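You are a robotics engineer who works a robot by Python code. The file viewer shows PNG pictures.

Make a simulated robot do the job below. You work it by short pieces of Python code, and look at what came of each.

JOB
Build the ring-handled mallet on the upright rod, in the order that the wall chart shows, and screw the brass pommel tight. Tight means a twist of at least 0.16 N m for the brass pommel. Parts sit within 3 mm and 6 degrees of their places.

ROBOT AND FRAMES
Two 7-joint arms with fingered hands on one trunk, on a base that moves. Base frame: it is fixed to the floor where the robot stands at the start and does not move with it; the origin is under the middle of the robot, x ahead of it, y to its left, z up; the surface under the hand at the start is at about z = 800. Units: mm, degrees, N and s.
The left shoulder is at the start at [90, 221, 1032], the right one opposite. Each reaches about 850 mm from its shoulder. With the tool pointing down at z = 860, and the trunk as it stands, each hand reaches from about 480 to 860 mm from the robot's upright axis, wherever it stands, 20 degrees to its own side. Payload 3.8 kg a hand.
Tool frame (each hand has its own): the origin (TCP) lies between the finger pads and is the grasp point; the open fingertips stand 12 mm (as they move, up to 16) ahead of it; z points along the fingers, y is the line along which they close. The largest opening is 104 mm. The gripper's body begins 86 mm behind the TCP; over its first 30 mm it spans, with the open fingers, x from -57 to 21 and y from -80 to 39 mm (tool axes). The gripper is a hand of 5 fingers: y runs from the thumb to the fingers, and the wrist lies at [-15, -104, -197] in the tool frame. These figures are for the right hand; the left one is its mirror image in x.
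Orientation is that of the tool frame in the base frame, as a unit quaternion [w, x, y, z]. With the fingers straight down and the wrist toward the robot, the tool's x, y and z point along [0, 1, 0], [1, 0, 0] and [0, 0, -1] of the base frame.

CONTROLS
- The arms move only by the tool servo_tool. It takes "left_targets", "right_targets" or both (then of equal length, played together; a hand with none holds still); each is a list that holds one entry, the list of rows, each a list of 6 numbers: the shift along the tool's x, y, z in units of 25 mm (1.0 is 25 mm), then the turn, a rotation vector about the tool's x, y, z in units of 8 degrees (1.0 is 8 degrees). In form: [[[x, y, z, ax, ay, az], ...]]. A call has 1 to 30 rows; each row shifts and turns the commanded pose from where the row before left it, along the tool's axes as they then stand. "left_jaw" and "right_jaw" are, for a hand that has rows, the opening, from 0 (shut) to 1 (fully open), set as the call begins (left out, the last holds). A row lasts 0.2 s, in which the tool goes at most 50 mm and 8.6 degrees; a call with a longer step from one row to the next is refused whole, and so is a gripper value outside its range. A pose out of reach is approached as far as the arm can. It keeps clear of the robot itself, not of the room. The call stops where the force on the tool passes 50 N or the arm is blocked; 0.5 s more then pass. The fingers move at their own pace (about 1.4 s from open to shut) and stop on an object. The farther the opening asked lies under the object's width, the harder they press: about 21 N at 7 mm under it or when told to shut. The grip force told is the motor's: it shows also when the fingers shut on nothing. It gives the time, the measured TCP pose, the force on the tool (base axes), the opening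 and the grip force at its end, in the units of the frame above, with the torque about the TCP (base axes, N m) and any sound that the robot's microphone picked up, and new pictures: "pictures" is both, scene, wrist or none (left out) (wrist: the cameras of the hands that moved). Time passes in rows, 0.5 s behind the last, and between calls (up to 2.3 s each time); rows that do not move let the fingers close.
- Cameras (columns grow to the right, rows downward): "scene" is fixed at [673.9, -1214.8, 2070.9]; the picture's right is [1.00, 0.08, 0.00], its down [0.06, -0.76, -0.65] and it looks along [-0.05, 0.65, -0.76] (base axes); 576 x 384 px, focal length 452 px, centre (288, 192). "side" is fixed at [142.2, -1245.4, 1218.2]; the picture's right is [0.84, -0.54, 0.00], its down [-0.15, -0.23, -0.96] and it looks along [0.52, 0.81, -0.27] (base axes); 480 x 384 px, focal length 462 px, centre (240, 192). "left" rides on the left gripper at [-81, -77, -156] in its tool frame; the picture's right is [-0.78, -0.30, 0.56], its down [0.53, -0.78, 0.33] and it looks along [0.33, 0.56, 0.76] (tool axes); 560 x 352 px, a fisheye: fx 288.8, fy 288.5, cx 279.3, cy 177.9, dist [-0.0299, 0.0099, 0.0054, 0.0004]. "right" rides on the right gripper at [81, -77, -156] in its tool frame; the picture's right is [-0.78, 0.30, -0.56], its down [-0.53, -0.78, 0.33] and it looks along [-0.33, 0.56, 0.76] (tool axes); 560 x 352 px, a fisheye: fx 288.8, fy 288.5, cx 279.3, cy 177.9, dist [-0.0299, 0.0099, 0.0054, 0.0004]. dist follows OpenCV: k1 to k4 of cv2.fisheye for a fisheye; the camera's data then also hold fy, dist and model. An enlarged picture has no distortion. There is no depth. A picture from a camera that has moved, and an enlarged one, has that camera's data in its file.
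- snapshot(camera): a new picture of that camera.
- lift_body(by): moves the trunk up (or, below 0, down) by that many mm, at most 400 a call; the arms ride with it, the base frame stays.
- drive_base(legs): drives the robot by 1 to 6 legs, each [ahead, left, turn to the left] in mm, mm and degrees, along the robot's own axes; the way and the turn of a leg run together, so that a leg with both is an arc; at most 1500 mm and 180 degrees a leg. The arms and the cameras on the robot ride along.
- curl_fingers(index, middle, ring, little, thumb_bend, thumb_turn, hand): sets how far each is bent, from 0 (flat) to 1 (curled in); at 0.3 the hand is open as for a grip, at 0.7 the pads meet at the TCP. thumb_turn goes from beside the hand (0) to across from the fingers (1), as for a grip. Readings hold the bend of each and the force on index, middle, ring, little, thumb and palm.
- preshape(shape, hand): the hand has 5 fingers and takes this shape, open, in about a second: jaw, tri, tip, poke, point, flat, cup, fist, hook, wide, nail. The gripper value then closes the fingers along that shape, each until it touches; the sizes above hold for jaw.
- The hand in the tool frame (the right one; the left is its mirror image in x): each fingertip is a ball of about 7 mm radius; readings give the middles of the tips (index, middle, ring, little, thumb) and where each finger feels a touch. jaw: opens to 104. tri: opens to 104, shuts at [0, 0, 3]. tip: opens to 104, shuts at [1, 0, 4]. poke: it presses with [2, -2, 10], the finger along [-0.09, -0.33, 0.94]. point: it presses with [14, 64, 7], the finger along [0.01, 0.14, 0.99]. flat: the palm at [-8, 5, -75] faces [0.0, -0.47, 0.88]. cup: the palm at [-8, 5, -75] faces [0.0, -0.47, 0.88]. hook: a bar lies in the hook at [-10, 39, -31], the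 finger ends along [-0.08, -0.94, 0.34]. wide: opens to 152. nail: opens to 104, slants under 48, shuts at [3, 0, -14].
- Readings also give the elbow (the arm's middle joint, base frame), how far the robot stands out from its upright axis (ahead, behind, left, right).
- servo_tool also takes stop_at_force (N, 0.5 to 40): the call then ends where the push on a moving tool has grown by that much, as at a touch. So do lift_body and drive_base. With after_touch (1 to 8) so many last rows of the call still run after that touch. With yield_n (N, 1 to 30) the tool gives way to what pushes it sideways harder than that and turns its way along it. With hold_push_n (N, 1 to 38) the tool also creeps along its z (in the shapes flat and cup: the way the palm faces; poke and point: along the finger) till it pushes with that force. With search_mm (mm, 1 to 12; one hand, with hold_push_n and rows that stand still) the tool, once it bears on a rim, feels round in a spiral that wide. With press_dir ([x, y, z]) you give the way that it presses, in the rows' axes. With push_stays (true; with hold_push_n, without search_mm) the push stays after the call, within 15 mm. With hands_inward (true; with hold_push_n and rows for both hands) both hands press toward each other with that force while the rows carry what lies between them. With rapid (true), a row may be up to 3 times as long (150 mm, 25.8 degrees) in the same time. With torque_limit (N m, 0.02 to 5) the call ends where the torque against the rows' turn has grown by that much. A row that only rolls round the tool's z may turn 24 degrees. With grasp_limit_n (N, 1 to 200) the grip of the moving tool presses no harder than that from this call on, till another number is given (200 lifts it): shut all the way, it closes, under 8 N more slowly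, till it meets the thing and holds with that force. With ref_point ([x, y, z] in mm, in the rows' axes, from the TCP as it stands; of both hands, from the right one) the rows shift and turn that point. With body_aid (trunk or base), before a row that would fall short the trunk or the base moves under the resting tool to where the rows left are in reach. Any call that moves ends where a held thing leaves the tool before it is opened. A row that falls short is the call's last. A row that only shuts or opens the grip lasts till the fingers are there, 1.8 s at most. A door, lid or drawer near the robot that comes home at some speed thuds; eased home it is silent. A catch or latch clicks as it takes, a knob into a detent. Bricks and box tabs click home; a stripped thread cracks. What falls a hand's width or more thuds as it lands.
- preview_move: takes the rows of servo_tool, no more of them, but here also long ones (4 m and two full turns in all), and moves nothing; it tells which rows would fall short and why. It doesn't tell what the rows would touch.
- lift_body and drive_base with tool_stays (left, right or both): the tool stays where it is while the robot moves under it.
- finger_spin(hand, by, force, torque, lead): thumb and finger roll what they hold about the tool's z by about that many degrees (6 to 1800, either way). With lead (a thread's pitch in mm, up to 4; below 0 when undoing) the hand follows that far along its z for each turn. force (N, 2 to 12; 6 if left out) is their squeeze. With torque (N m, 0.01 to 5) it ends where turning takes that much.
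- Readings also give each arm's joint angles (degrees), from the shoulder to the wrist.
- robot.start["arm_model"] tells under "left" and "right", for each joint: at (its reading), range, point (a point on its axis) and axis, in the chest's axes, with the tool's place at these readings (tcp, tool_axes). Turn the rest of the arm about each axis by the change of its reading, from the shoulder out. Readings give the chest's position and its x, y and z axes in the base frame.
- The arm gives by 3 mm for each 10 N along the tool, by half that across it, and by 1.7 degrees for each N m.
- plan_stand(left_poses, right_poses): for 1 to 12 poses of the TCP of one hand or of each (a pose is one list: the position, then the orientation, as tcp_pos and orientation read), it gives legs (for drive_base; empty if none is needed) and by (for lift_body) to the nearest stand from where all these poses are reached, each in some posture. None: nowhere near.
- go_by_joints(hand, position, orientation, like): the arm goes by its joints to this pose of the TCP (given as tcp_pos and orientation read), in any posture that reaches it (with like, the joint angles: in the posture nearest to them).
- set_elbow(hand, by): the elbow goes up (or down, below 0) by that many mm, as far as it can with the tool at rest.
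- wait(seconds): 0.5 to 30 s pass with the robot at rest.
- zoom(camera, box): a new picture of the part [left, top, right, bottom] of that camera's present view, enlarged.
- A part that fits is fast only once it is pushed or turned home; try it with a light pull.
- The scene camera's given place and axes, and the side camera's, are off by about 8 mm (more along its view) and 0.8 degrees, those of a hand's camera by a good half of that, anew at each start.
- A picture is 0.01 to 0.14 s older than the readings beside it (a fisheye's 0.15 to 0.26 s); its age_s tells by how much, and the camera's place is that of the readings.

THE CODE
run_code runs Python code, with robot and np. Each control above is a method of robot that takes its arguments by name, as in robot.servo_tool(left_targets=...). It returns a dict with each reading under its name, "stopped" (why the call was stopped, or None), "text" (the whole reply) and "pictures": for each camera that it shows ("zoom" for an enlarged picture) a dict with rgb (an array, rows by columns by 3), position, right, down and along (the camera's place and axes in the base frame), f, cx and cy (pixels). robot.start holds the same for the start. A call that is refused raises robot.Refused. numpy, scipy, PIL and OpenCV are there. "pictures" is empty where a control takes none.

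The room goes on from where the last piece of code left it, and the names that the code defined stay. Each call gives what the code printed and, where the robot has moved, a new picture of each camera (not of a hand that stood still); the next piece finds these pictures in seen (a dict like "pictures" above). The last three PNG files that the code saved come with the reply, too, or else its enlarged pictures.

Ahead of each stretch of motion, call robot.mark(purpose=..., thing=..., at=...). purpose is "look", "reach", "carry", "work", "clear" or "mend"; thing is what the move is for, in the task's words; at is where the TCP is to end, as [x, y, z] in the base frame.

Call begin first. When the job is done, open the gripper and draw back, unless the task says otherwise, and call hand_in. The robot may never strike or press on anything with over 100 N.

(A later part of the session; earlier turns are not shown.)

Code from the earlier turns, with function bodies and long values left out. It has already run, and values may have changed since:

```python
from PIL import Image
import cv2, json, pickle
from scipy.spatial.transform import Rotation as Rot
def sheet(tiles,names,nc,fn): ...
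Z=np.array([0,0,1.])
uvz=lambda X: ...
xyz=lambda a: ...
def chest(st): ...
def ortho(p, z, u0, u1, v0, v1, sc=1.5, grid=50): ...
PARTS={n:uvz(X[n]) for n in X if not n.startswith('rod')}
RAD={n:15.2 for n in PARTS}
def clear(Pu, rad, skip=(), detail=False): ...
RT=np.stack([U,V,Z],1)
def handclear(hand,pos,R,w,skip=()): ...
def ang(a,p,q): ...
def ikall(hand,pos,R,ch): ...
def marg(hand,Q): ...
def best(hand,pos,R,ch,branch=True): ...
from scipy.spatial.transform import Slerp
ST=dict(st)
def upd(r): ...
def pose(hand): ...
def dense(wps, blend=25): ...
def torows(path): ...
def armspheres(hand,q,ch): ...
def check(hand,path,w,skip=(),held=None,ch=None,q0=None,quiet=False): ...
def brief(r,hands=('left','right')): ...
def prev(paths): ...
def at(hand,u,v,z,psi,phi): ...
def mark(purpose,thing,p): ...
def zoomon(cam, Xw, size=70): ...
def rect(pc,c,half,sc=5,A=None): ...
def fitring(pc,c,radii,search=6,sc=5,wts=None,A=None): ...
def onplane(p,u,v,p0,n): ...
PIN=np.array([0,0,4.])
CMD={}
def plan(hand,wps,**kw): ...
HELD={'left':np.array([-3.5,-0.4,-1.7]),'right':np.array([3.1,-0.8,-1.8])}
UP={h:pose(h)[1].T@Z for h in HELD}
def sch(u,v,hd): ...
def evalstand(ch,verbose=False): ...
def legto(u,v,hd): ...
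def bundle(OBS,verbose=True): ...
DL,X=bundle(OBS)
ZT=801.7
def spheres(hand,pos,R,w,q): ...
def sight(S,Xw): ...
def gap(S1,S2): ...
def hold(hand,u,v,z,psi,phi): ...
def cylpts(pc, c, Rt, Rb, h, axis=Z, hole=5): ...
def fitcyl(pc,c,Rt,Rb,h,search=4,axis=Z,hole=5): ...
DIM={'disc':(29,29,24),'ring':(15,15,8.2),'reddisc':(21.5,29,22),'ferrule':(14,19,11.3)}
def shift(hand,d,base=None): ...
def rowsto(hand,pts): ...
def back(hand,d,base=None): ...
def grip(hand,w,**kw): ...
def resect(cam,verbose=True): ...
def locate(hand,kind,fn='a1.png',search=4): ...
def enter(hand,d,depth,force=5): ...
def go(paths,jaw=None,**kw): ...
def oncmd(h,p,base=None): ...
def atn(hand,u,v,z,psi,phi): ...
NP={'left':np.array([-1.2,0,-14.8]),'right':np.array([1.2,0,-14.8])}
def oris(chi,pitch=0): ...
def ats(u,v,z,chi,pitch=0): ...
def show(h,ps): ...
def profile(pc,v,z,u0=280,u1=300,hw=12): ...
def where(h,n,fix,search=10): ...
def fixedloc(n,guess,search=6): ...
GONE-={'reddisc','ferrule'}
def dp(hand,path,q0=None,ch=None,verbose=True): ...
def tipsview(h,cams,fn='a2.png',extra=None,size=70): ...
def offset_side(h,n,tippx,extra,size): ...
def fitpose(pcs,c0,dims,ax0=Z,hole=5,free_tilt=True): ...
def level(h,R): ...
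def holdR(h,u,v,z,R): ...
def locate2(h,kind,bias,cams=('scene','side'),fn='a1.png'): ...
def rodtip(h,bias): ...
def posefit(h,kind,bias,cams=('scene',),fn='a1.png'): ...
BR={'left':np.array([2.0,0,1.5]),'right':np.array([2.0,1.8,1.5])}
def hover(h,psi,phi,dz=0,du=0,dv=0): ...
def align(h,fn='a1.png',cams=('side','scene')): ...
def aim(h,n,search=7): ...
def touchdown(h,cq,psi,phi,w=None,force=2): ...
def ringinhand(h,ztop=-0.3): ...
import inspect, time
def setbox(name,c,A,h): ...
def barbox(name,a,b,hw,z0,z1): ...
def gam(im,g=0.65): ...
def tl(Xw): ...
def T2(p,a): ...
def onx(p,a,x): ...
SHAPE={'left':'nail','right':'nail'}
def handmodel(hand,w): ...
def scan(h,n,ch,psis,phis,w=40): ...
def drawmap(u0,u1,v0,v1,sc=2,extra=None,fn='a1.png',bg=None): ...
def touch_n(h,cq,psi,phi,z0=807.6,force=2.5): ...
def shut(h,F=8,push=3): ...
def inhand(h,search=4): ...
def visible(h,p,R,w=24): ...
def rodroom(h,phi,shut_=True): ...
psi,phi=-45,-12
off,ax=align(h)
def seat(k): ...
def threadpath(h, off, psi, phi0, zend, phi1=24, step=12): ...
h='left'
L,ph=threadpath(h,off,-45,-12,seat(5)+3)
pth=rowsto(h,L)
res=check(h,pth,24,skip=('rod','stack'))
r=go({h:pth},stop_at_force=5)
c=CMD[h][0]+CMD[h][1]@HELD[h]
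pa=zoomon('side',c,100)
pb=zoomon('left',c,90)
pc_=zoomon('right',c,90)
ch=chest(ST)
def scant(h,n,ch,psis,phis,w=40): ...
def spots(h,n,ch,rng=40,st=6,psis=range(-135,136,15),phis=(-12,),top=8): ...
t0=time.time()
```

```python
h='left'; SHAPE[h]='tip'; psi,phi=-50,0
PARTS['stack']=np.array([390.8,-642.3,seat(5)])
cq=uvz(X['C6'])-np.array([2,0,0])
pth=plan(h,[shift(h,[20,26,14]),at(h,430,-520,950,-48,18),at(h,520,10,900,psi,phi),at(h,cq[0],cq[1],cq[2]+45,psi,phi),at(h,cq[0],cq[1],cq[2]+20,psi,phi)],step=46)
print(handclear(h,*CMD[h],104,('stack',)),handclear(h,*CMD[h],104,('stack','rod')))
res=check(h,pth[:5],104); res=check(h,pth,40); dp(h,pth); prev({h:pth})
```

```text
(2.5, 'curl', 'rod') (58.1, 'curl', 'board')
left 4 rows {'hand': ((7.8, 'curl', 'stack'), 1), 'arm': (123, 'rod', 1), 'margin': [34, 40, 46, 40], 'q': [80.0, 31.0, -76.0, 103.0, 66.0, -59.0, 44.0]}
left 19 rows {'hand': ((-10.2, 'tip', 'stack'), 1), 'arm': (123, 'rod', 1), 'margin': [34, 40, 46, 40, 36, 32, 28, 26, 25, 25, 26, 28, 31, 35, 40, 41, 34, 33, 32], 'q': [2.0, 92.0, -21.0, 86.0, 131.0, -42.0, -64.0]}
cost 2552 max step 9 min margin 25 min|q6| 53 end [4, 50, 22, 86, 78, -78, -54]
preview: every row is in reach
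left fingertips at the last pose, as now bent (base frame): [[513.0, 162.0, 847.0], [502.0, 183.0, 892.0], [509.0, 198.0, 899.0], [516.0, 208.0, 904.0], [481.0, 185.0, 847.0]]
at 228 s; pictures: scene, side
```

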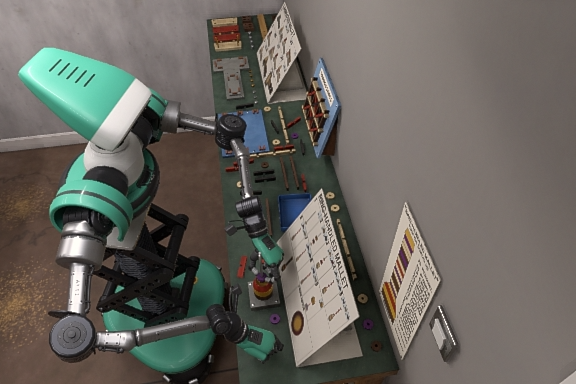

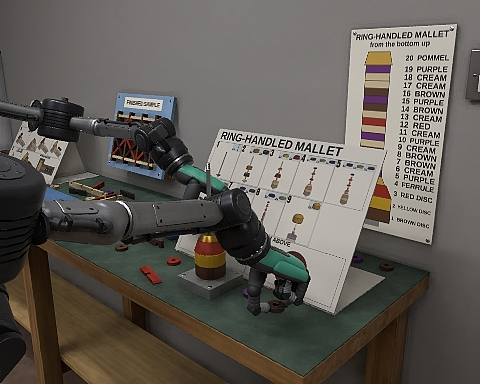

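```python
h='left'
mark('clear','purple ring',pth[2][0])
r=upd(robot.preshape(shape='tip',hand=h)); brief(r,(h,))
mark('reach','cream ring',pth[-1][0])
r=go({h:pth},{h:39}); print(r['left_fingertips'],ST['right_gripper_width'],ST['right_gripper_force'])
cq2,vis,s_=aim(h,'C6')
pb=zoomon('left',X['C6'],130); pa=zoomon('scene',xyz([390.8,-642,910]),110)
Image.fromarray(gam(pb['rgb'],.8)).resize((700,700),Image.BICUBIC).save('a2.png'); Image.fromarray(vis).save('a3.png'); Image.fromarray(pa['rgb']).save('a1.png')
```

```text
t 229.0 stopped None []
left pinch uvz [ 387.7 -649.1  901.3] F [0.3, 0.7, 0.3] T [0.0, -0.02, -0.02] w 93.6 gf 0.1 ff [0.1, 0.0, 0.1, 0.0, 0.1, 0.1] q [80.0, 9.0, -85.0, 86.0, 57.0, -50.0, 59.0] elbow [ 353.2 -181.2 1084.9]
t 233.4 stopped None []
left pinch uvz [527.1  48.6 829.5] F [0.9, -0.9, -0.6] T [-0.03, -0.02, -0.02] w 37.5 gf 0.0 ff [0.1, 0.0, 0.1, 0.0, 0.0, 0.0] q [68.0, 92.0, -84.0, 87.0, 128.0, -43.0, -62.0] elbow [ 167.4  152.4 1153.9]
  err left [-1.5  2.3 -0.4] [-0.22, -0.05, 0.47]
[[0.4, 26.5, 4.4], [8.8, -3.8, -47.2], [25.5, -6.7, -55.0], [35.9, -8.0, -61.6], [-0.6, -27.0, 3.3]] 24.2 7.7
aim left C6 [533.7  46.2 806.9] map diff [ 3.1 -0.1 -3. ] score 0.98
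at 233 s; pictures: scene, left, side, a2.png, a3.png, a1.png
```

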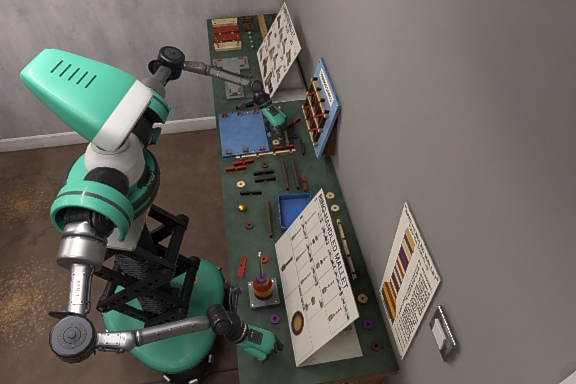

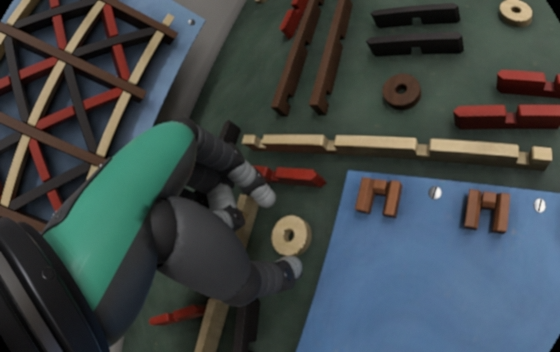

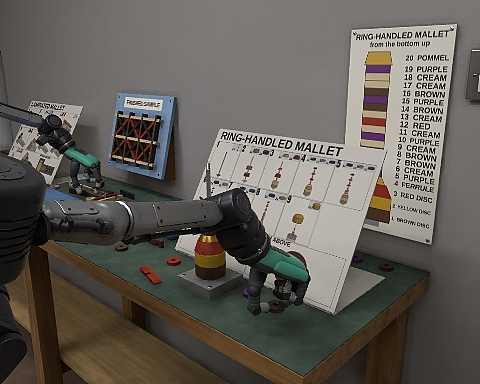

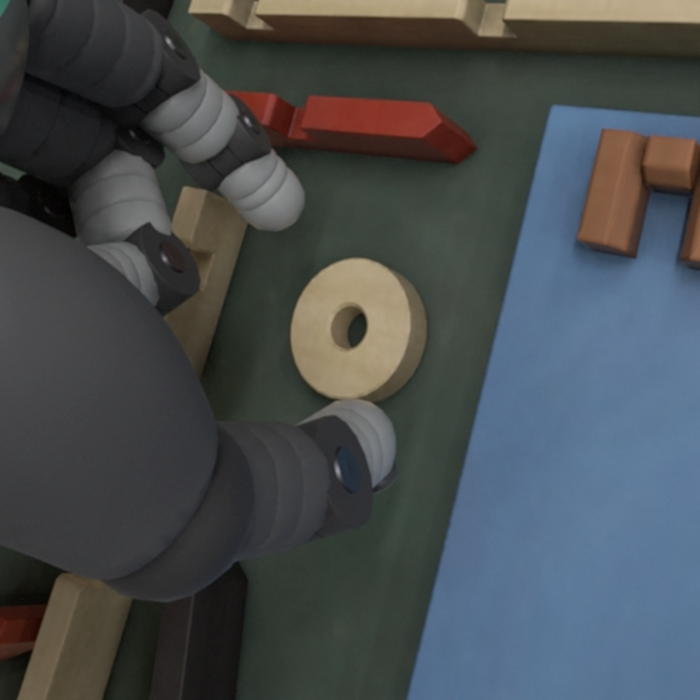

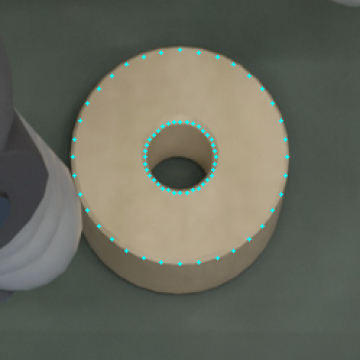

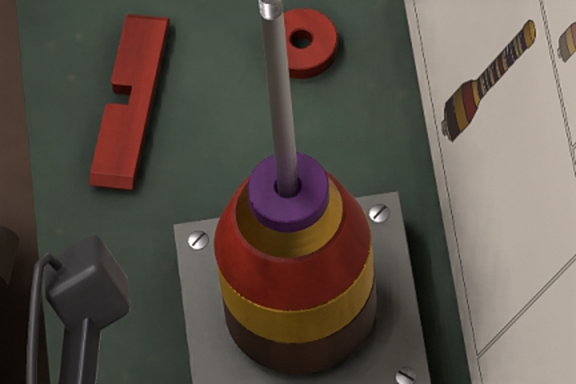

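```python
h='left'; psi,phi=-50,0
pz=oncmd(h,zoomon(h,X['C6'],62)); c2,ax,sc_,tl_=fitpose([pz],xyz(cq2),DIM['ring'],free_tilt=False); print(uvz(c2),sc_)
cq=np.array([533.0,46.2])
mark('reach','cream ring',at(h,*cq,808,psi,phi)[0])
r=touchdown(h,cq,psi,phi,force=2.5)
def ringtool(h,n,dz=-0.8,search=5):
    t_,R_=CMD[h]; c=t_+R_@PIN+dz*Z; p=oncmd(h,zoomon(h,c,62)); c_,s_,vis=fitring(p,c,[4.9,14.8],search=search); c2,ax,sc_,tl_=fitpose([p],c_,DIM['ring'],free_tilt=False)
    print('ring in tool',R_.T@(c_-t_),round(s_,2),'free',R_.T@(c2-t_),sc_); return p,R_.T@(c_-t_),tl_[0]
pA,Hh,v0=ringtool(h,'C6')
Image.fromarray(gam(pA['rgb'],.8)).save('a1.png')
```

```text
[535.3  46.  805.2] [0.77]
t 235.4 stopped stopped in row 6 (left hand): the force on the tool changed by as much as was asked; the commanded pose now lies on the row's line, as far along as the tool got []
left pinch uvz [530.2  47.1 807.8] F [-0.5, -0.6, 1.2] T [-0.03, -0.02, 0.02] w 37.8 gf 0.1 ff [0.4, 0.0, 0.0, 0.0, 0.5, 0.0] q [66.0, 89.0, -85.0, 84.0, 130.0, -41.0, -65.0] elbow [ 178.3  150.6 1150.8]
  err left [-2.9  0.9  5.3] [-0.2, -0.16, 0.47]
touch at 807.8 expected 807.5 [0.9, 27.1, 3.8] [-0.2, -27.4, 2.7] [[-2.9, 29.1, 11.8], None, None, None, [-3.6, -30.8, 12.8]]
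ring in tool [2.1 0.1 4.8] 0.96 free [ 1.8 -0.2  4.2] [0.82]
at 235 s; pictures: scene, left, side, a1.png
```

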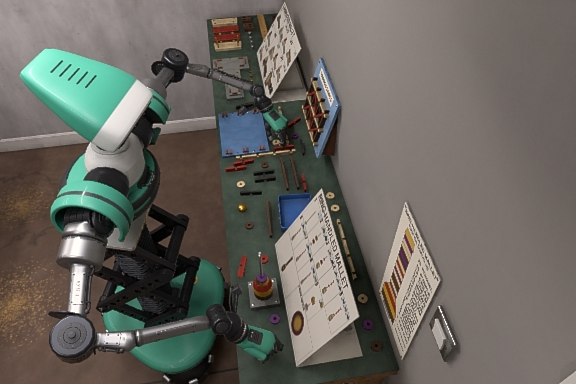

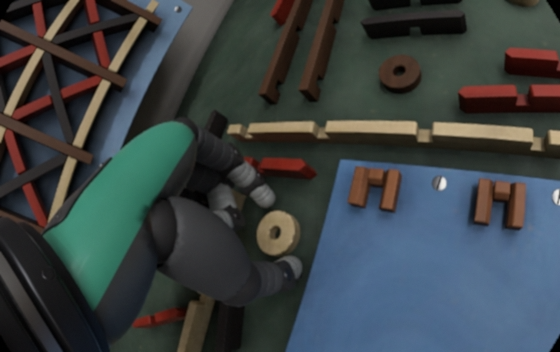

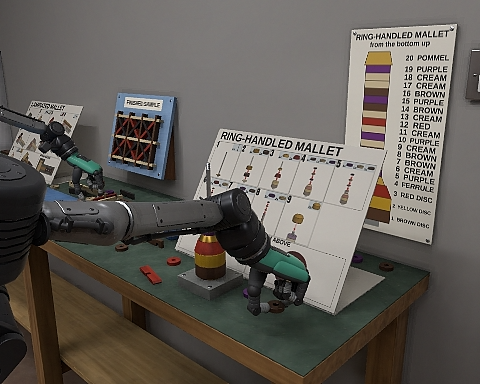

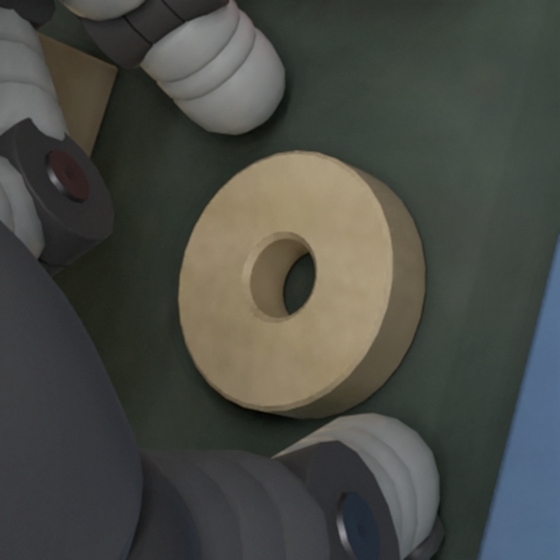

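```python
h='left'
p_,R_=CMD[h]; pth=[CMD[h],(p_+R_@np.array([1.8,0,-0.3]),R_)]
mark('reach','cream ring',pth[-1][0])
rows=torows(pth)+[[0]*6]*4
r=upd(robot.servo_tool(left_targets=[rows],hold_push_n=14)); CMD[h]=pth[-1]; brief(r,(h,)); print(r['left_fingertips'][0],r['left_fingertips'][4],r.get('left_touch'),r.get('left_mean force'))
pB,Hh,v0=ringtool(h,'C6')
sheet([gam(pA['rgb'],.8),gam(pB['rgb'],.8)],['touch','push'],2,'a1.png')
```

```text
t 236.7 stopped None []
left pinch uvz [532.2  48.  808.3] F [-2.3, -0.6, 13.3] T [0.01, 0.15, 0.02] w 39.0 gf 0.0 ff [4.8, 0.0, 0.0, 0.0, 8.8, 0.0] q [66.0, 89.0, -85.0, 83.0, 130.0, -41.0, -65.0] elbow [ 179.2  147.8 1147. ]
[-0.7, 25.9, 4.5] [-1.9, -27.8, 2.8] [[-2.4, 30.0, 11.8], None, None, None, [-5.2, -30.7, 11.3]] [-1.8, -1.51, 12.34]
ring in tool [ 0.6 -0.   4.8] 0.96 free [0.7 0.2 4.5] [0.78]
at 237 s; pictures: scene, side, a1.png
```

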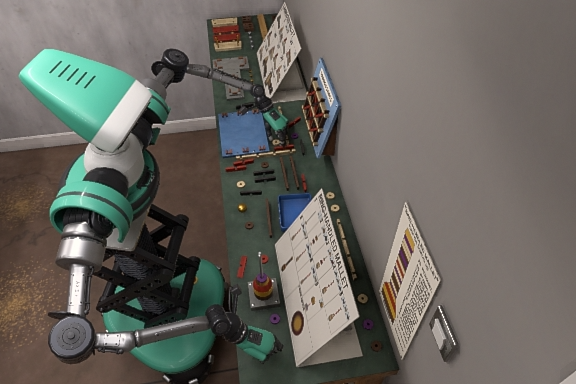

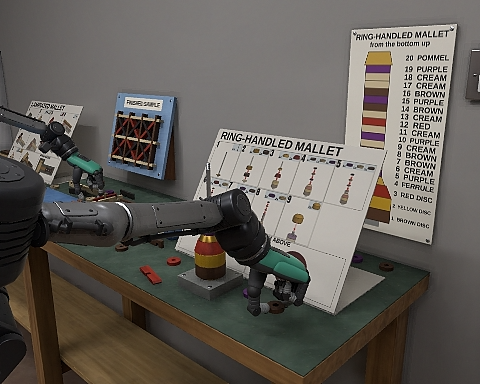

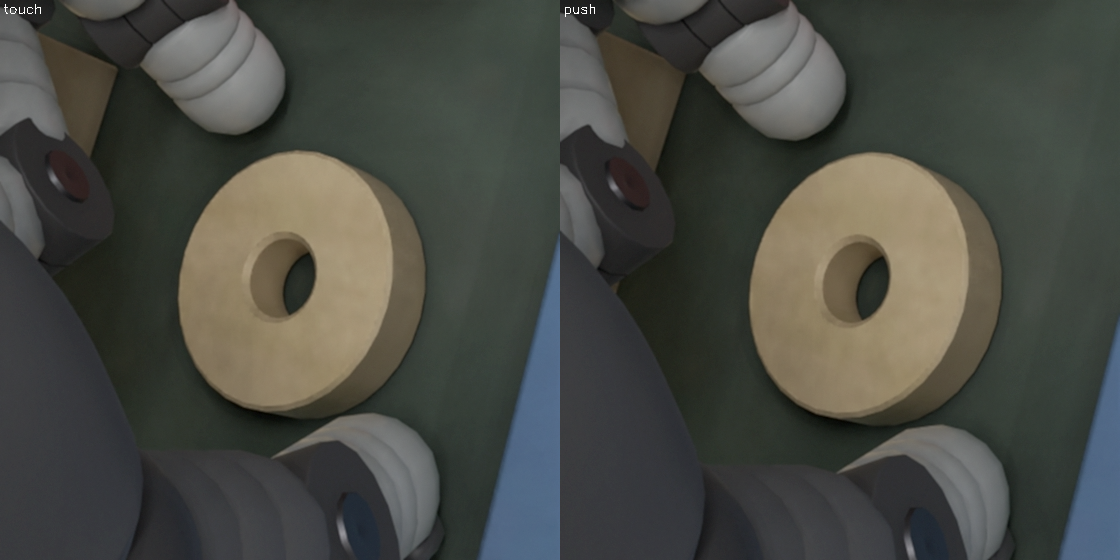

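```python
h='left'
mark('reach','cream ring',CMD[h][0])
r=shut(h,5,2)
c=uvz(CMD[h][0]+CMD[h][1]@PIN); print(c)
tgt=(c[0]-3,c[1]+26)
pth=plan(h,[at(h,c[0]-.3,c[1]+3,c[2]+1,-52,0),at(h,tgt[0],tgt[1],c[2]+1,-66,0)],n=5,blend=2)
off_=np.array([530.6,46.3,ZT+8.2])-np.array([c[0],c[1],c[2]])
res=check(h,[(p+xyz(off_),R) for p,R in pth],30,skip=('C6','table'))
pB,Hh,v0=ringtool(h,'C6'); Image.fromarray(gam(pB['rgb'],.8)).save('a1.png')
```

```text
t 237.5 stopped None []
left pinch uvz [533.3  48.7 808.4] F [-0.9, 0.4, 7.5] T [0.06, 0.1, 0.01] w 25.1 gf 0.2 ff [2.4, 0.1, 0.0, 0.0, 5.2, 0.0] q [66.0, 89.0, -85.0, 83.0, 130.0, -41.0, -65.0] elbow [ 175.7  148.9 1149.4]
moved [1.1 0.7 0.1] [0.1, 21.7, 4.8] [-0.5, -23.0, 4.2] [[-2.7, 22.9, 11.1], None, None, None, [-3.7, -27.0, 12.1]]
[534.4  47.4 808.1]
left 5 rows {'hand': ((8.1, 'idx', 'bar4'), 1), 'arm': (148, 'lattice', 5), 'margin': [35, 33, 31, 30, 30], 'q': [52.0, 84.0, -67.0, 70.0, 133.0, -59.0, -85.0]}
ring in tool [-0.4  0.1  4.8] 0.97 free [-0.5 -0.1  4.5] [0.81]
at 237 s; pictures: scene, left, side, a1.png
```

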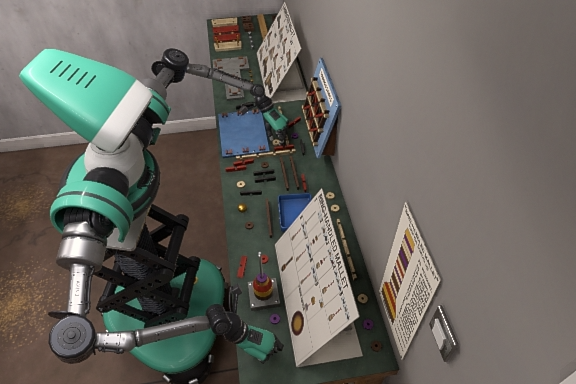

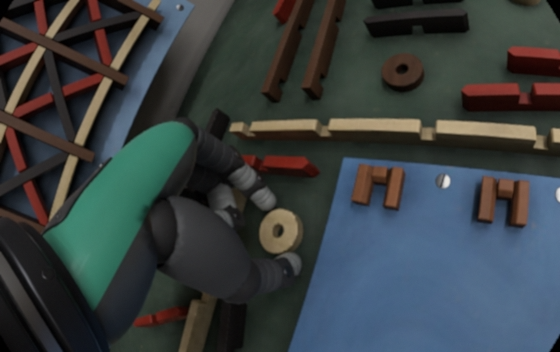

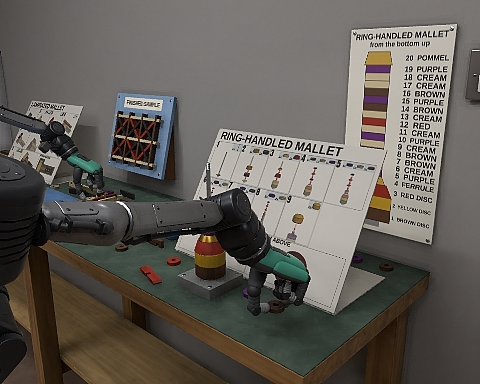

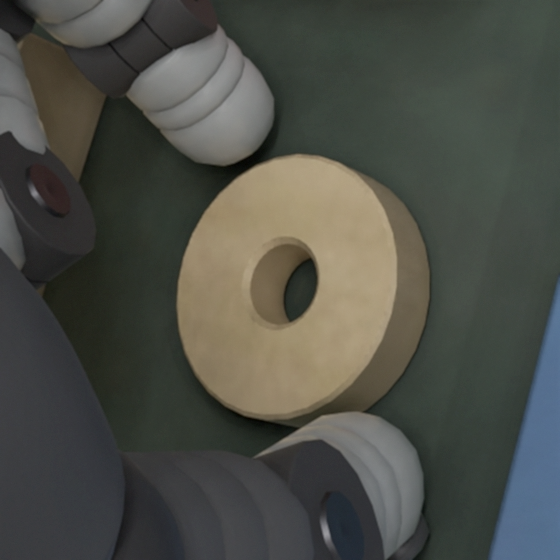

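```python
h='left'
CMD[h]=shift(h,[0,0,-2.5]); c=uvz(CMD[h][0]+CMD[h][1]@PIN); z=808.2
p1=at(h,c[0],c[1],z-0.5,-50,0)
pth=[CMD[h],p1,p1]+plan(h,[at(h,c[0]-.3,c[1]+3,z+.3,-52,0),at(h,c[0]-2,c[1]+26,z+.3,-68,0)],n=5,blend=2,start=p1)[1:]
mark('work','cream ring',pth[-1][0])
r=go({h:pth}); print(r['left_fingertips'][0],r['left_fingertips'][4],r.get('left_touch'))
pB,Hh,v0=ringtool(h,'C6'); pb=zoomon('left',CMD[h][0],170)
sheet([gam(pB['rgb'],.8),gam(pb['rgb'],.8)],['',''],2,'a1.png')
```

```text
t 239.2 stopped None []
left pinch uvz [529.9  73.4 807.8] F [0.8, -1.8, 4.2] T [-0.07, -0.01, -0.02] w 22.8 gf 5.2 ff [8.1, 0.0, 0.0, 0.0, 4.9, 0.0] q [66.0, 83.0, -82.0, 69.0, 137.0, -60.0, -89.0] elbow [ 200.7  138.  1135.6]
  err left [-2.5  0.1 -0.7] [-0.44, -0.26, 0.52]
[-0.5, 18.6, 4.1] [-1.0, -21.1, 3.3] [[-1.0, 17.2, 8.3], None, None, None, [-0.3, -15.0, 4.8]]
ring in tool [-0.8 -0.   4.8] 0.93 free [-0.6  0.2  5.1] [0.7]
at 239 s; pictures: scene, left, side, a1.png
```

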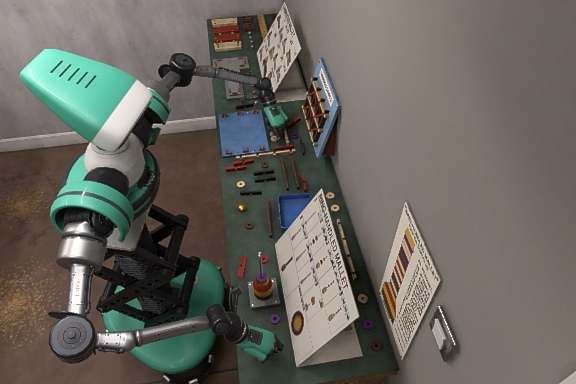

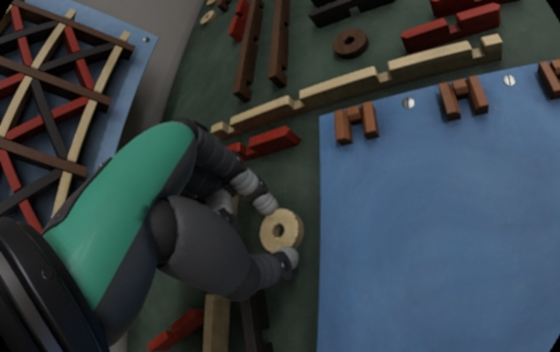

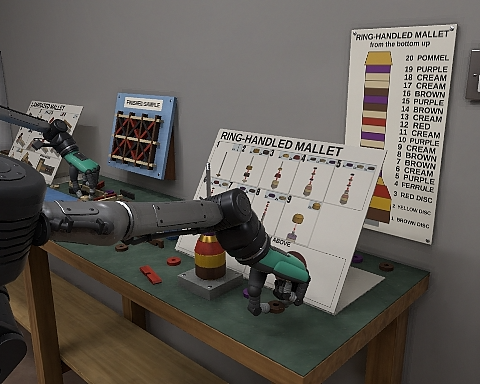

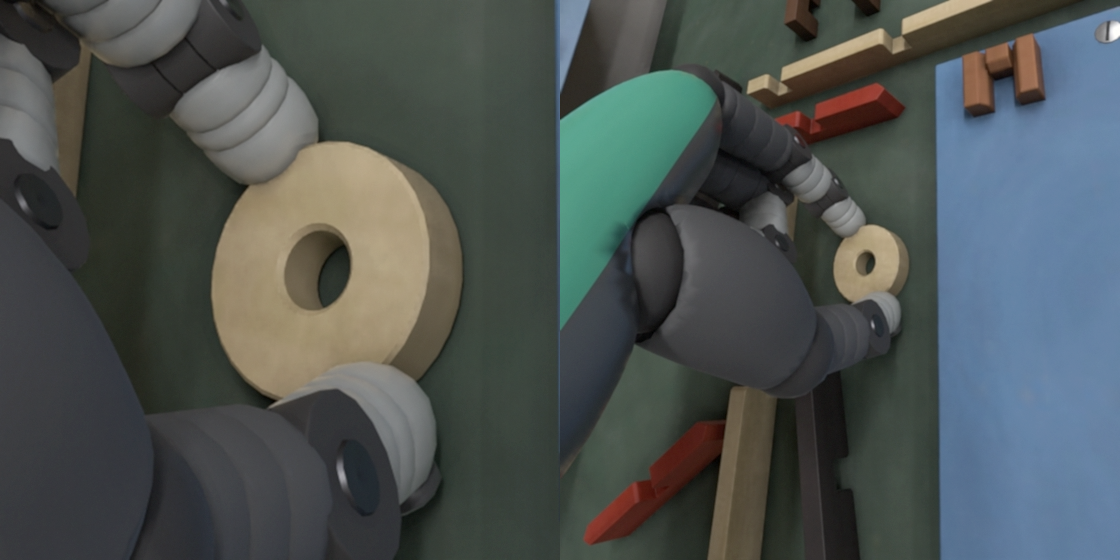

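```python
h='left'
def overlay(h,bias,u0,u1,v0,v1,z=18,sc=4,pose_=None,w=38,fn='a1.png',p=None):
    # hand picture laid flat at height z over the bench, with the map drawn on it; bias = map minus commanded
    p=p or zoomon(h,xyz([(u0+u1)/2,(v0+v1)/2,ZT]),1.0*max(u1-u0,v1-v0)); q=oncmd(h,p); q['position']=q['position']+xyz(bias)
    def extra(d,f):
        if pose_ is None: return
        S,tag=handmodel(h,w); P=(pose_[0]+S[:,:3]@pose_[1].T)@RT
        for a,r_ in zip(P,S[:,3]):
            if a[2]-r_<ZT+22: d.ellipse([*f(a[0]+r_,a[1]+r_),*f(a[0]-r_,a[1]-r_)],outline=(255,0,255))
    drawmap(u0,u1,v0,v1,sc,extra,fn,bg=ortho(q,ZT+z,u0,u1,v0,v1,sc,0))
cq=uvz(CMD[h][0]+CMD[h][1]@np.array([-.8,0,4.8])); print(cq)
bias=np.array([530.6-534.1,46.3-47.1,3.0]); X['C6']=xyz([cq[0]+bias[0],cq[1]+bias[1],809.9]); PARTS['C6']=uvz(X['C6']); print(PARTS['C6'])
SHAPE[h]='nail'; scan(h,'C6',chest(ST),range(-100,-55,5),(-12,-6,0),38)
overlay(h,bias,470,620,-40,170,pose_=atn(h,*PARTS['C6'][:2],ZT+8.6,-77,-8))
```

```text
[531.6  73.1 807.7]
[528.1  72.3 809.9]
C6 left phi -12 ['-90:2.4(thumb,bar2) m43', '-85:6.6(thumb,bar2) m46', '-80:9.2(idx,bar4) m49', '-75:6.4(thumb,jig) m51', '-70:2.8(thumb,jig) m55']
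C6 left phi -6 ['-90:1.7(thumb,bar2) m40', '-85:5.8(thumb,bar2) m42', '-80:9.8(idx,bar4) m45', '-75:7.2(thumb,jig) m47', '-70:3.5(thumb,jig) m50', '-65:0.1(thumb,jig) m52']
C6 left phi 0 ['-90:0.9(thumb,bar2) m35', '-85:5.1(thumb,bar2) m37', '-80:6.6(curl,bar0) m41', '-75:5.3(curl,bar0) m43', '-70:4.1(thumb,jig) m45', '-65:0.6(thumb,jig) m48']
at 239 s; pictures: a1.png
```

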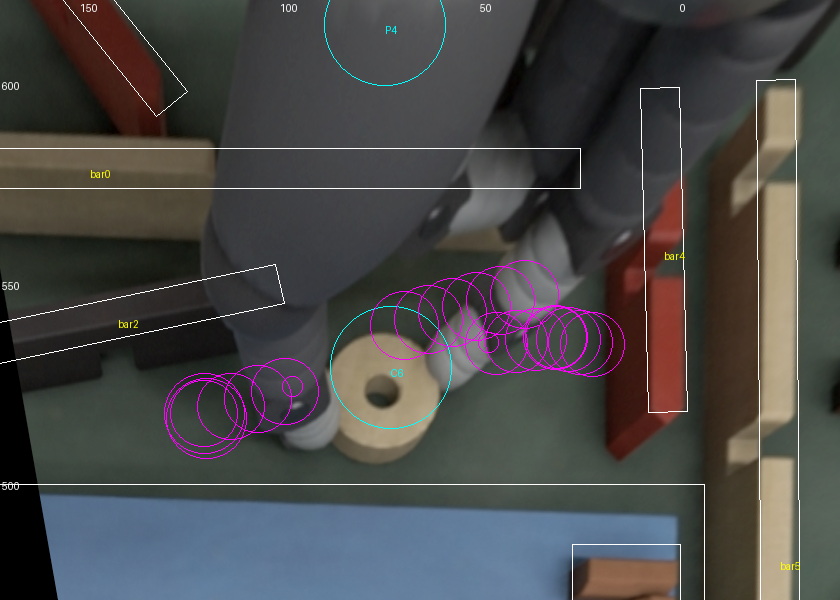

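```python
h='left'; psi,phi=-79,-4
cq=np.array([531.6,73.1])
p1=shift(h,[0,0,1.0]); pth=[CMD[h],p1]+plan(h,[shift(h,[0,0,14]),atn(h,*cq,848,psi,phi)],n=3,blend=5,start=p1)[1:]
mark('reach','cream ring',atn(h,*cq,808,psi,phi)[0])
r=go({h:pth},{h:38})
r=upd(robot.preshape(shape='nail',hand=h))
pth=rowsto(h,[atn(h,*cq,z,psi,phi) for z in (846.5,844,839,833,827,822)])
r=go({h:pth},{h:38}); print(r['left_fingertips'])
cq2,vis,s_=aim(h,'C6'); Image.fromarray(vis).save('a3.png')
overlay(h,bias,470,620,-40,170,pose_=atn(h,*PARTS['C6'][:2],ZT+8.6,psi,phi))
```

```text
t 241.2 stopped None []
left pinch uvz [532.4  74.9 828.6] F [0.3, 0.1, -0.3] T [0.01, 0.0, 0.0] w 37.0 gf 0.1 ff [0.1, 0.0, 0.0, 0.0, 0.0, 0.0] q [68.0, 83.0, -80.0, 68.0, 134.0, -66.0, -98.0] elbow [ 202.1  137.  1133.7]
  err left [-2.3  1.8 -1.1] [0.02, -0.45, 0.23]
t 243.8 stopped None []
left pinch uvz [533.4  73.9 802.4] F [0.7, 0.0, -0.2] T [0.01, 0.03, -0.01] w 38.5 gf 0.0 ff [0.0, 0.1, 0.0, 0.0, 0.1, 0.1] q [65.0, 81.0, -81.0, 65.0, 136.0, -64.0, -100.0] elbow [ 210.   130.8 1126.4]
  err left [-1.4  0.8 -1.3] [-0.09, -0.23, 0.48]
[[-2.3, 24.4, -14.0], [8.9, -3.7, -48.4], [25.4, -6.7, -55.3], [35.6, -7.3, -62.1], [-0.7, -27.0, -14.9]]
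aim left C6 [532.   73.2 806.9] map diff [ 3.8  1.  -3. ] score 0.91
at 244 s; pictures: scene, left, side, a3.png, a1.png
```

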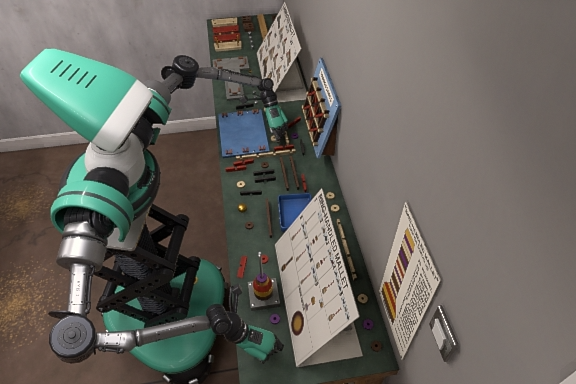

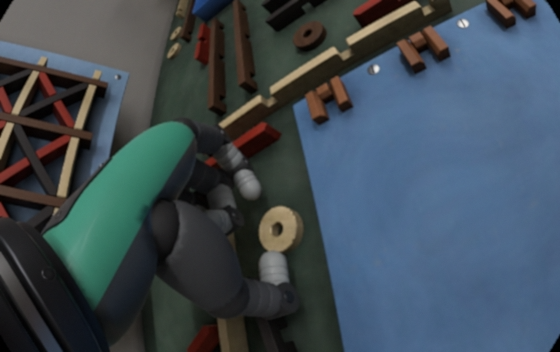

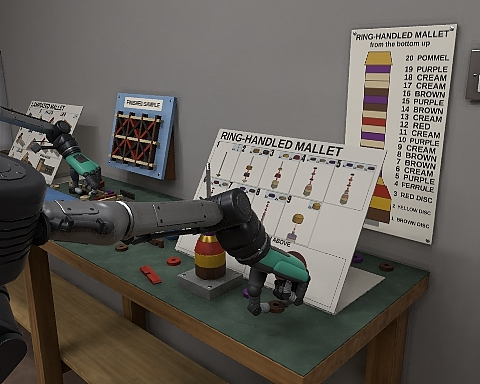

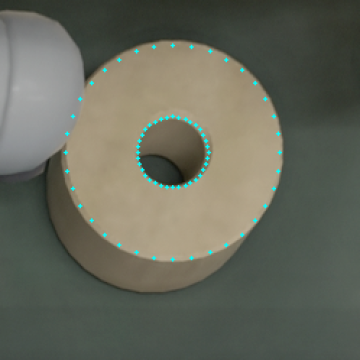

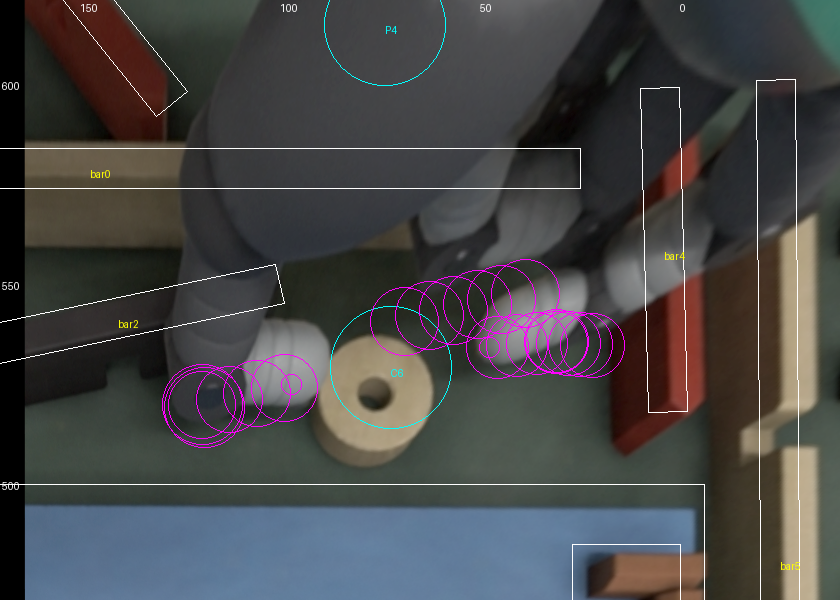

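```python
def pickn(h,n,cq,psi,phi,z0=807.8,F=8):
    r=touch_n(h,cq,psi,phi,z0); tch=r.get(h+'_touch') or [None]*5; zc=uvz(CMD[h][0]+CMD[h][1]@NP[h])[2]
    assert r['stopped'] is not None and abs(zc-z0)<3.5 and all(t is None for t in tch[1:4]), 'touch not as expected'
    r=shut(h,F)
    if min(r[h+'_finger forces'][0],r[h+'_finger forces'][4])<4: r=shut(h,F)
    assert 21.5<r[h+'_gripper_width']<27 and min(r[h+'_finger forces'][0],r[h+'_finger forces'][4])>4, 'no hold'
    UP[h]=CMD[h][1].T@Z; HELD[h]=NP[h]-1.3*UP[h]; GONE.add(n)
    Hh,v=inhand(h); HELD[h]=Hh; return v
h='left'
v=pickn(h,'C6',cq2,psi,phi); Image.fromarray(v).save('a1.png')
BR['left']=np.array([0.5,2.1,1.1])
def carrypath(h,wps,lift=((0,0,6),(0,0,15),(0,0,28)),step=44):
    L=[shift(h,d) for d in lift]; return [CMD[h]]+L+plan(h,wps,start=L[-1],step=step)[1:]
def carrypath(h,wps,step=44,lift=(0,0,32)):
    ss,Pd,Rd=dense([CMD[h],shift(h,lift)]+list(wps),15); T=ss[-1]
    t=[0,6,16,32,58]; rest=T-58-22; n=max(1,int(np.ceil(rest/step))); t+=list(58+rest*np.arange(1,n+1)/n)+[T-6,T]
    t=np.clip(t,0,T); return [(np.array([np.interp(a,ss,Pd[:,k]) for k in range(3)]),R) for a,R in zip(t,Slerp(ss,Rd)(t).as_matrix())]
pth=carrypath(h,[hold(h,510,30,900,-74,phi),hover(h,-48,phi,14,10,90),hover(h,-45,phi,7,0,8),hover(h,-45,phi)])
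res=check(h,pth,24); dp(h,pth); prev({h:pth})
```

```text
t 245.7 stopped stopped in row 7 (left hand): the force on the tool changed by as much as was asked; the commanded pose now lies on the row's line, as far along as the tool got []
left pinch uvz [533.5  74.1 789.8] F [1.1, 0.4, 0.5] T [0.03, -0.04, -0.01] w 37.8 gf 0.1 ff [0.5, 0.1, 0.0, 0.0, 0.0, 0.0] q [63.0, 79.0, -81.0, 64.0, 137.0, -63.0, -102.0] elbow [ 215.5  127.4 1122.6]
  err left [-1.6  0.9  5.3] [-0.09, -0.23, 0.48]
NP cmd [532.   73.2 808.1] [[-4.7, 21.3, -7.3], None, None, None, None]
t 247.6 stopped None []
left pinch uvz [532.5  76.1 790.2] F [-0.9, 1.0, 3.4] T [0.0, 0.04, 0.01] w 24.5 gf 8.2 ff [10.3, 0.0, 0.1, 0.0, 8.6, 0.0] q [63.0, 80.0, -81.0, 64.0, 137.0, -63.0, -102.0] elbow [ 215.5  127.4 1122.6]
moved [-1.   2.   0.4] [-3.0, 18.4, -13.7] [-1.8, -21.4, -14.6] [[-2.5, 14.6, -11.2], None, None, None, [-1.6, -14.9, -13.2]]
in hand [ -2.1   0.8 -13.2] 0.88 | free fit [ -2.7   0.4 -14.3] tilt vs assumed (tool x,y) [-1.6 -0.8] [0.7]
left 23 rows {'hand': ((5.8, 'idx', 'table'), 1), 'arm': (129, 'lattice', 1), 'margin': [29, 29, 29, 30, 35, 41, 40, 33, 28, 23, 20, 17, 17, 17, 19, 22, 27, 33, 40, 33, 24, 21, 20], 'q': [110.0, -3.0, -90.0, 82.0, 70.0, -73.0, 57.0]}
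cost 6158 max step 15 min margin 14 min|q6| 47 end [86, -8, -66, 82, 43, -91, 45]
preview: every row is in reach
left fingertips at the last pose, as now bent (base frame): [[552.0, -538.0, 1055.0], [537.0, -520.0, 1098.0], [542.0, -504.0, 1106.0], [548.0, -495.0, 1112.0], [518.0, -517.0, 1056.0]]
at 248 s; pictures: scene, left, side, a1.png
```

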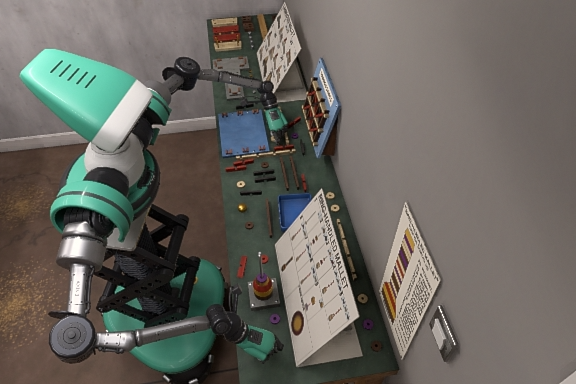

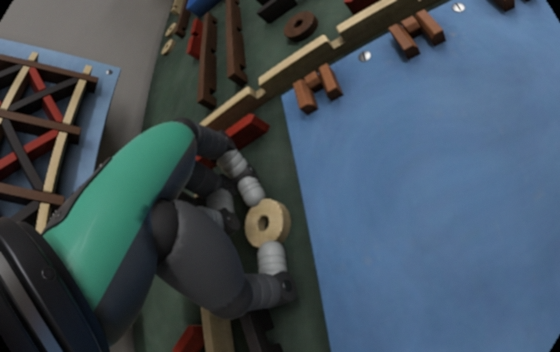

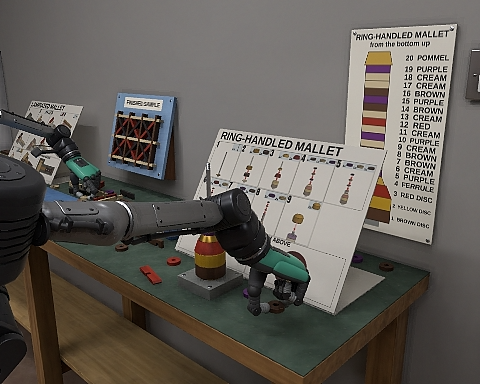

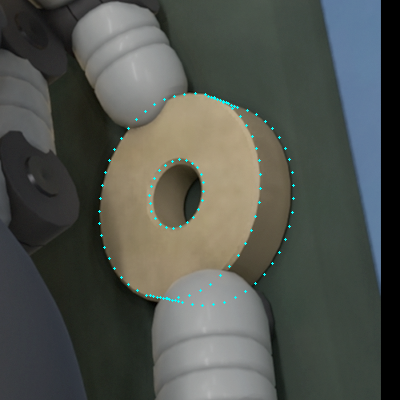

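```python
h='left'
mark('carry','cream ring',pth[-1][0])
r=go({h:pth}); print(r['left_fingertips'][0],r['left_fingertips'][4],r.get('left_touch'))
if r['stopped'] is None: off,ax=align(h)
```

```text
t 252.7 stopped None []
left pinch uvz [ 392.2 -641.1 1037.1] F [0.0, -0.4, 0.3] T [-0.02, -0.01, -0.03] w 23.8 gf 7.7 ff [7.2, 0.0, 0.0, 0.1, 7.2, 0.0] q [100.0, -3.0, -81.0, 82.0, 60.0, -80.0, 54.0] elbow [ 345.7 -242.2 1183.7]
  err left [ 0.2  0.  -3. ] [-0.21, -0.26, 0.43]
[-3.0, 18.4, -13.7] [-1.8, -21.4, -14.6] [[-1.8, 14.0, -13.4], None, None, None, [-1.9, -15.1, -13.1]]
ring middle - rod tip [0.6 0.1 9.4] tilt [0.2, 1.3] [0.58, 0.53] | hand cam, in tool [ -2.2   0.5 -13.2] 0.77 bias [ 1.4  2.1 -0.6]
at 253 s; pictures: scene, left, side, a1.png
```

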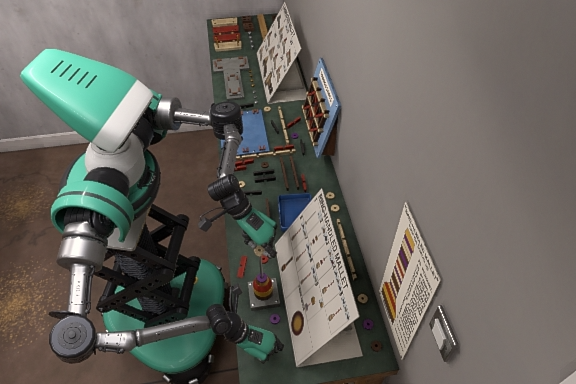

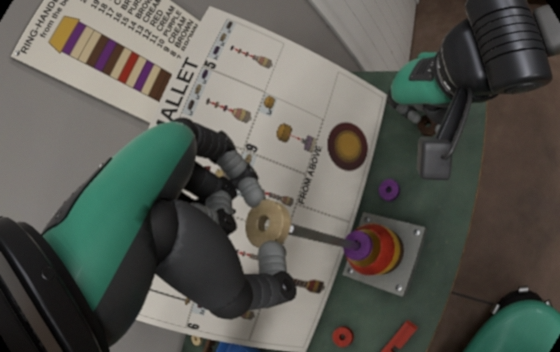

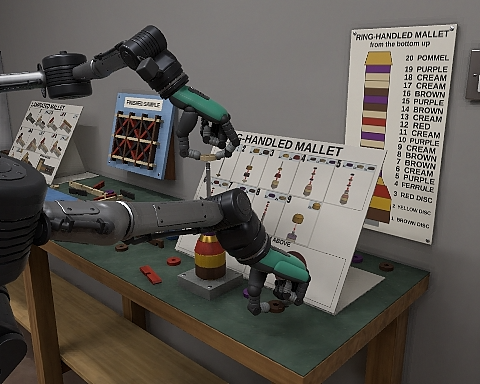

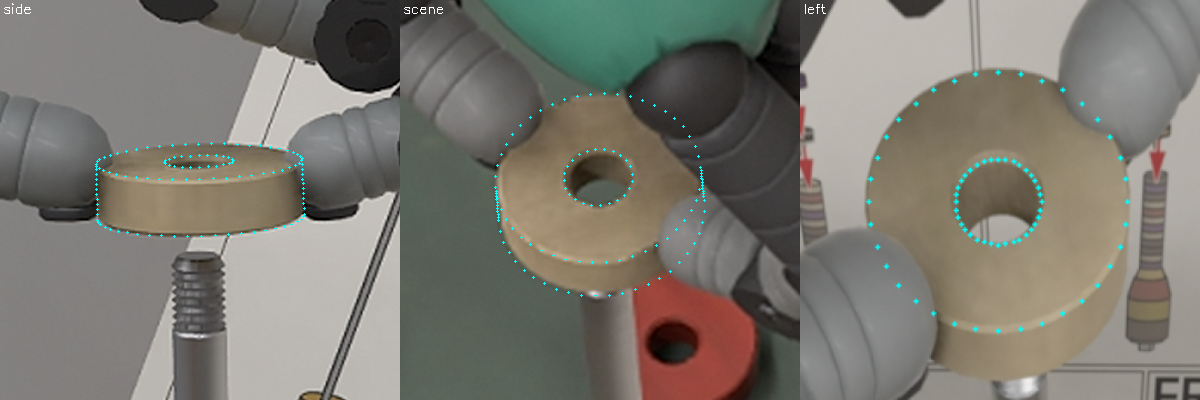

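```python
def thread(h,off,phi0,k,name,phi1=24,gap=2.5,force=5):
    L,ph=threadpath(h,off,0,phi0,seat(k)+gap,phi1); pth=rowsto(h,L); res=check(h,pth,24,skip=('rod','stack'),quiet=True)
    assert res['hand'][0][0]>3 and min(res['margin'])>4, res
    mark('carry',name,pth[-1][0])
    r=go({h:pth},stop_at_force=force); print(r[h+'_fingertips'][0],r[h+'_fingertips'][4],r.get(h+'_touch'),'ring top',uvz(CMD[h][0]+CMD[h][1]@HELD[h]),'lean',ph)
    if r['stopped'] is None: PARTS['stack']=np.array([390.8,-642.3,seat(k)]); RAD['stack']=16
    return r
def look(h,fn='a1.png',size=100):
    c=CMD[h][0]+CMD[h][1]@HELD[h]; o='left' if h=='right' else 'right'
    ps_=[zoomon(cam,c,size) for cam in ('side',h,'scene')]
    sheet([cv2.resize(gam(p['rgb'],.8),(int(400*p['rgb'].shape[1]/p['rgb'].shape[0]),400)) for p in ps_[:2]]+[cv2.resize(gam(ps_[2]['rgb'],.8),(600,400))[:,100:500]],['side',h,'scene'],3,fn)
setbox('head',[390.8,-642.3,(ZT+897)/2],np.eye(3),[30,30,(897-ZT)/2])
h='left'
r=thread(h,off,-4,6,'cream ring'); look(h)
def leavepath(h,wps,step=46,out=30):
    x=CMD[h][1][:,0]*(1 if h=='left' else -1); x=x-Z*(x@Z); x/=np.linalg.norm(x)
    return [CMD[h]]+plan(h,[(CMD[h][0]+x*out+Z*12,CMD[h][1])]+list(wps),step=step,blend=15)
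psi,phi=-50,0; cq=uvz(X['B3'])-np.array([2,0,0])
pth=leavepath(h,[atn(h,425,-540,955,-47,16),atn(h,cq[0]+3,cq[1]-10,865,psi,phi),atn(h,cq[0],cq[1],824,psi,phi)])
res=check(h,pth,40); dp(h,pth)
```

```text
t 258.6 stopped None []
left pinch uvz [ 387.5 -645.8  910.7] F [0.1, 0.3, 1.2] T [0.03, -0.01, 0.01] w 23.8 gf 7.5 ff [8.5, 0.0, 0.1, 0.0, 8.6, 0.0] q [82.0, 10.0, -85.0, 87.0, 58.0, -51.0, 60.0] elbow [ 354.  -178.6 1090. ]
  err left [ 2.   1.3 -0.6] [0.08, -0.15, 0.39]
[-3.0, 18.4, -13.7] [-3.1, -21.6, -15.0] [[-2.5, 14.3, -11.9], None, None, None, [-0.7, -15.1, -13.4]] ring top [ 389.6 -644.   928. ] lean 24.0
left 11 rows {'hand': ((2.6, 'curl', 'rod'), 1), 'arm': (110, 'rod', 1), 'margin': [32, 34, 40, 45, 38, 30, 24, 18, 13, 14, 15], 'q': [77.0, 55.0, -100.0, 129.0, 33.0, -52.0, 56.0]}
cost 797 max step 7 min margin 13 min|q6| 52 end [70, 55, -93, 129, 33, -54, 52]
at 259 s; pictures: scene, left, side, a1.png
```

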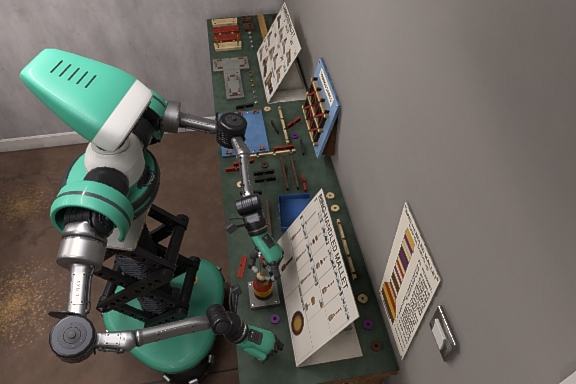

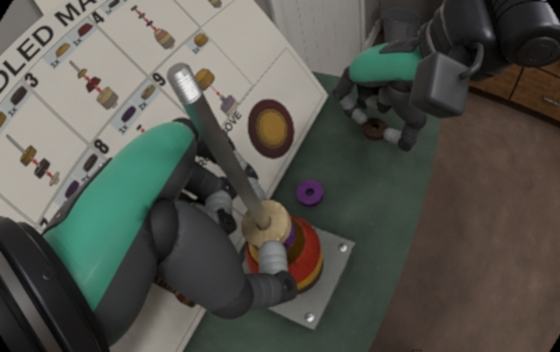

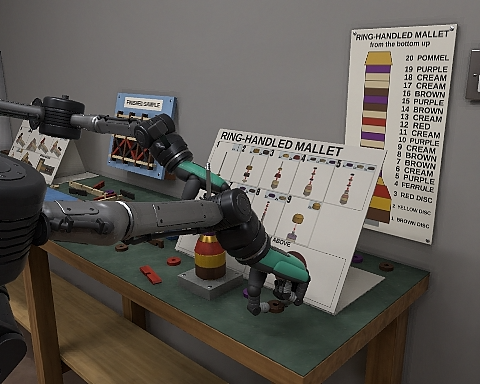

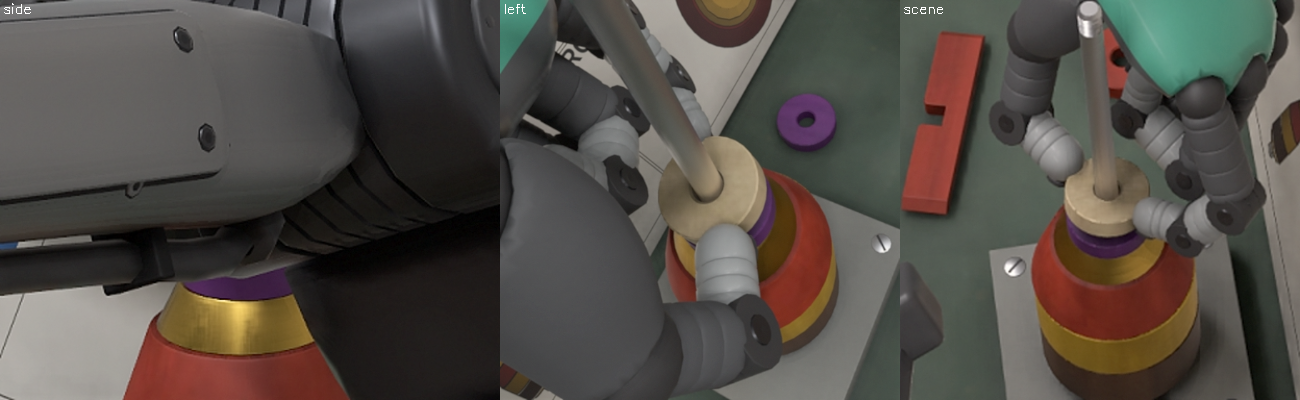

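```python
h='left'
mark('reach','brown ring',pth[-1][0])
r=go({h:pth},{h:40})
cq2,vis,s_=aim(h,'B3')
pa=zoomon('scene',xyz([390.8,-642,915]),100); sheet([cv2.resize(vis,(384,384)),pa['rgb'][:,96:480]],['B3','stack'],2,'a1.png')
```

```text
t 262.2 stopped None []
left pinch uvz [ 373.7 -362.5  802. ] F [0.0, -0.1, 0.0] T [0.01, 0.0, 0.04] w 41.5 gf 0.1 ff [0.0, 0.0, 0.1, 0.0, 0.0, 0.0] q [75.0, 55.0, -99.0, 128.0, 32.0, -53.0, 56.0] elbow [ 301.8   44.3 1087.3]
  err left [-1.  -0.  -3.5] [-0.06, -0.25, 0.57]
aim left B3 [ 377.5 -363.4  806.9] map diff [ 2.7 -0.2 -3. ] score 0.75
at 262 s; pictures: scene, left, side, a1.png
```

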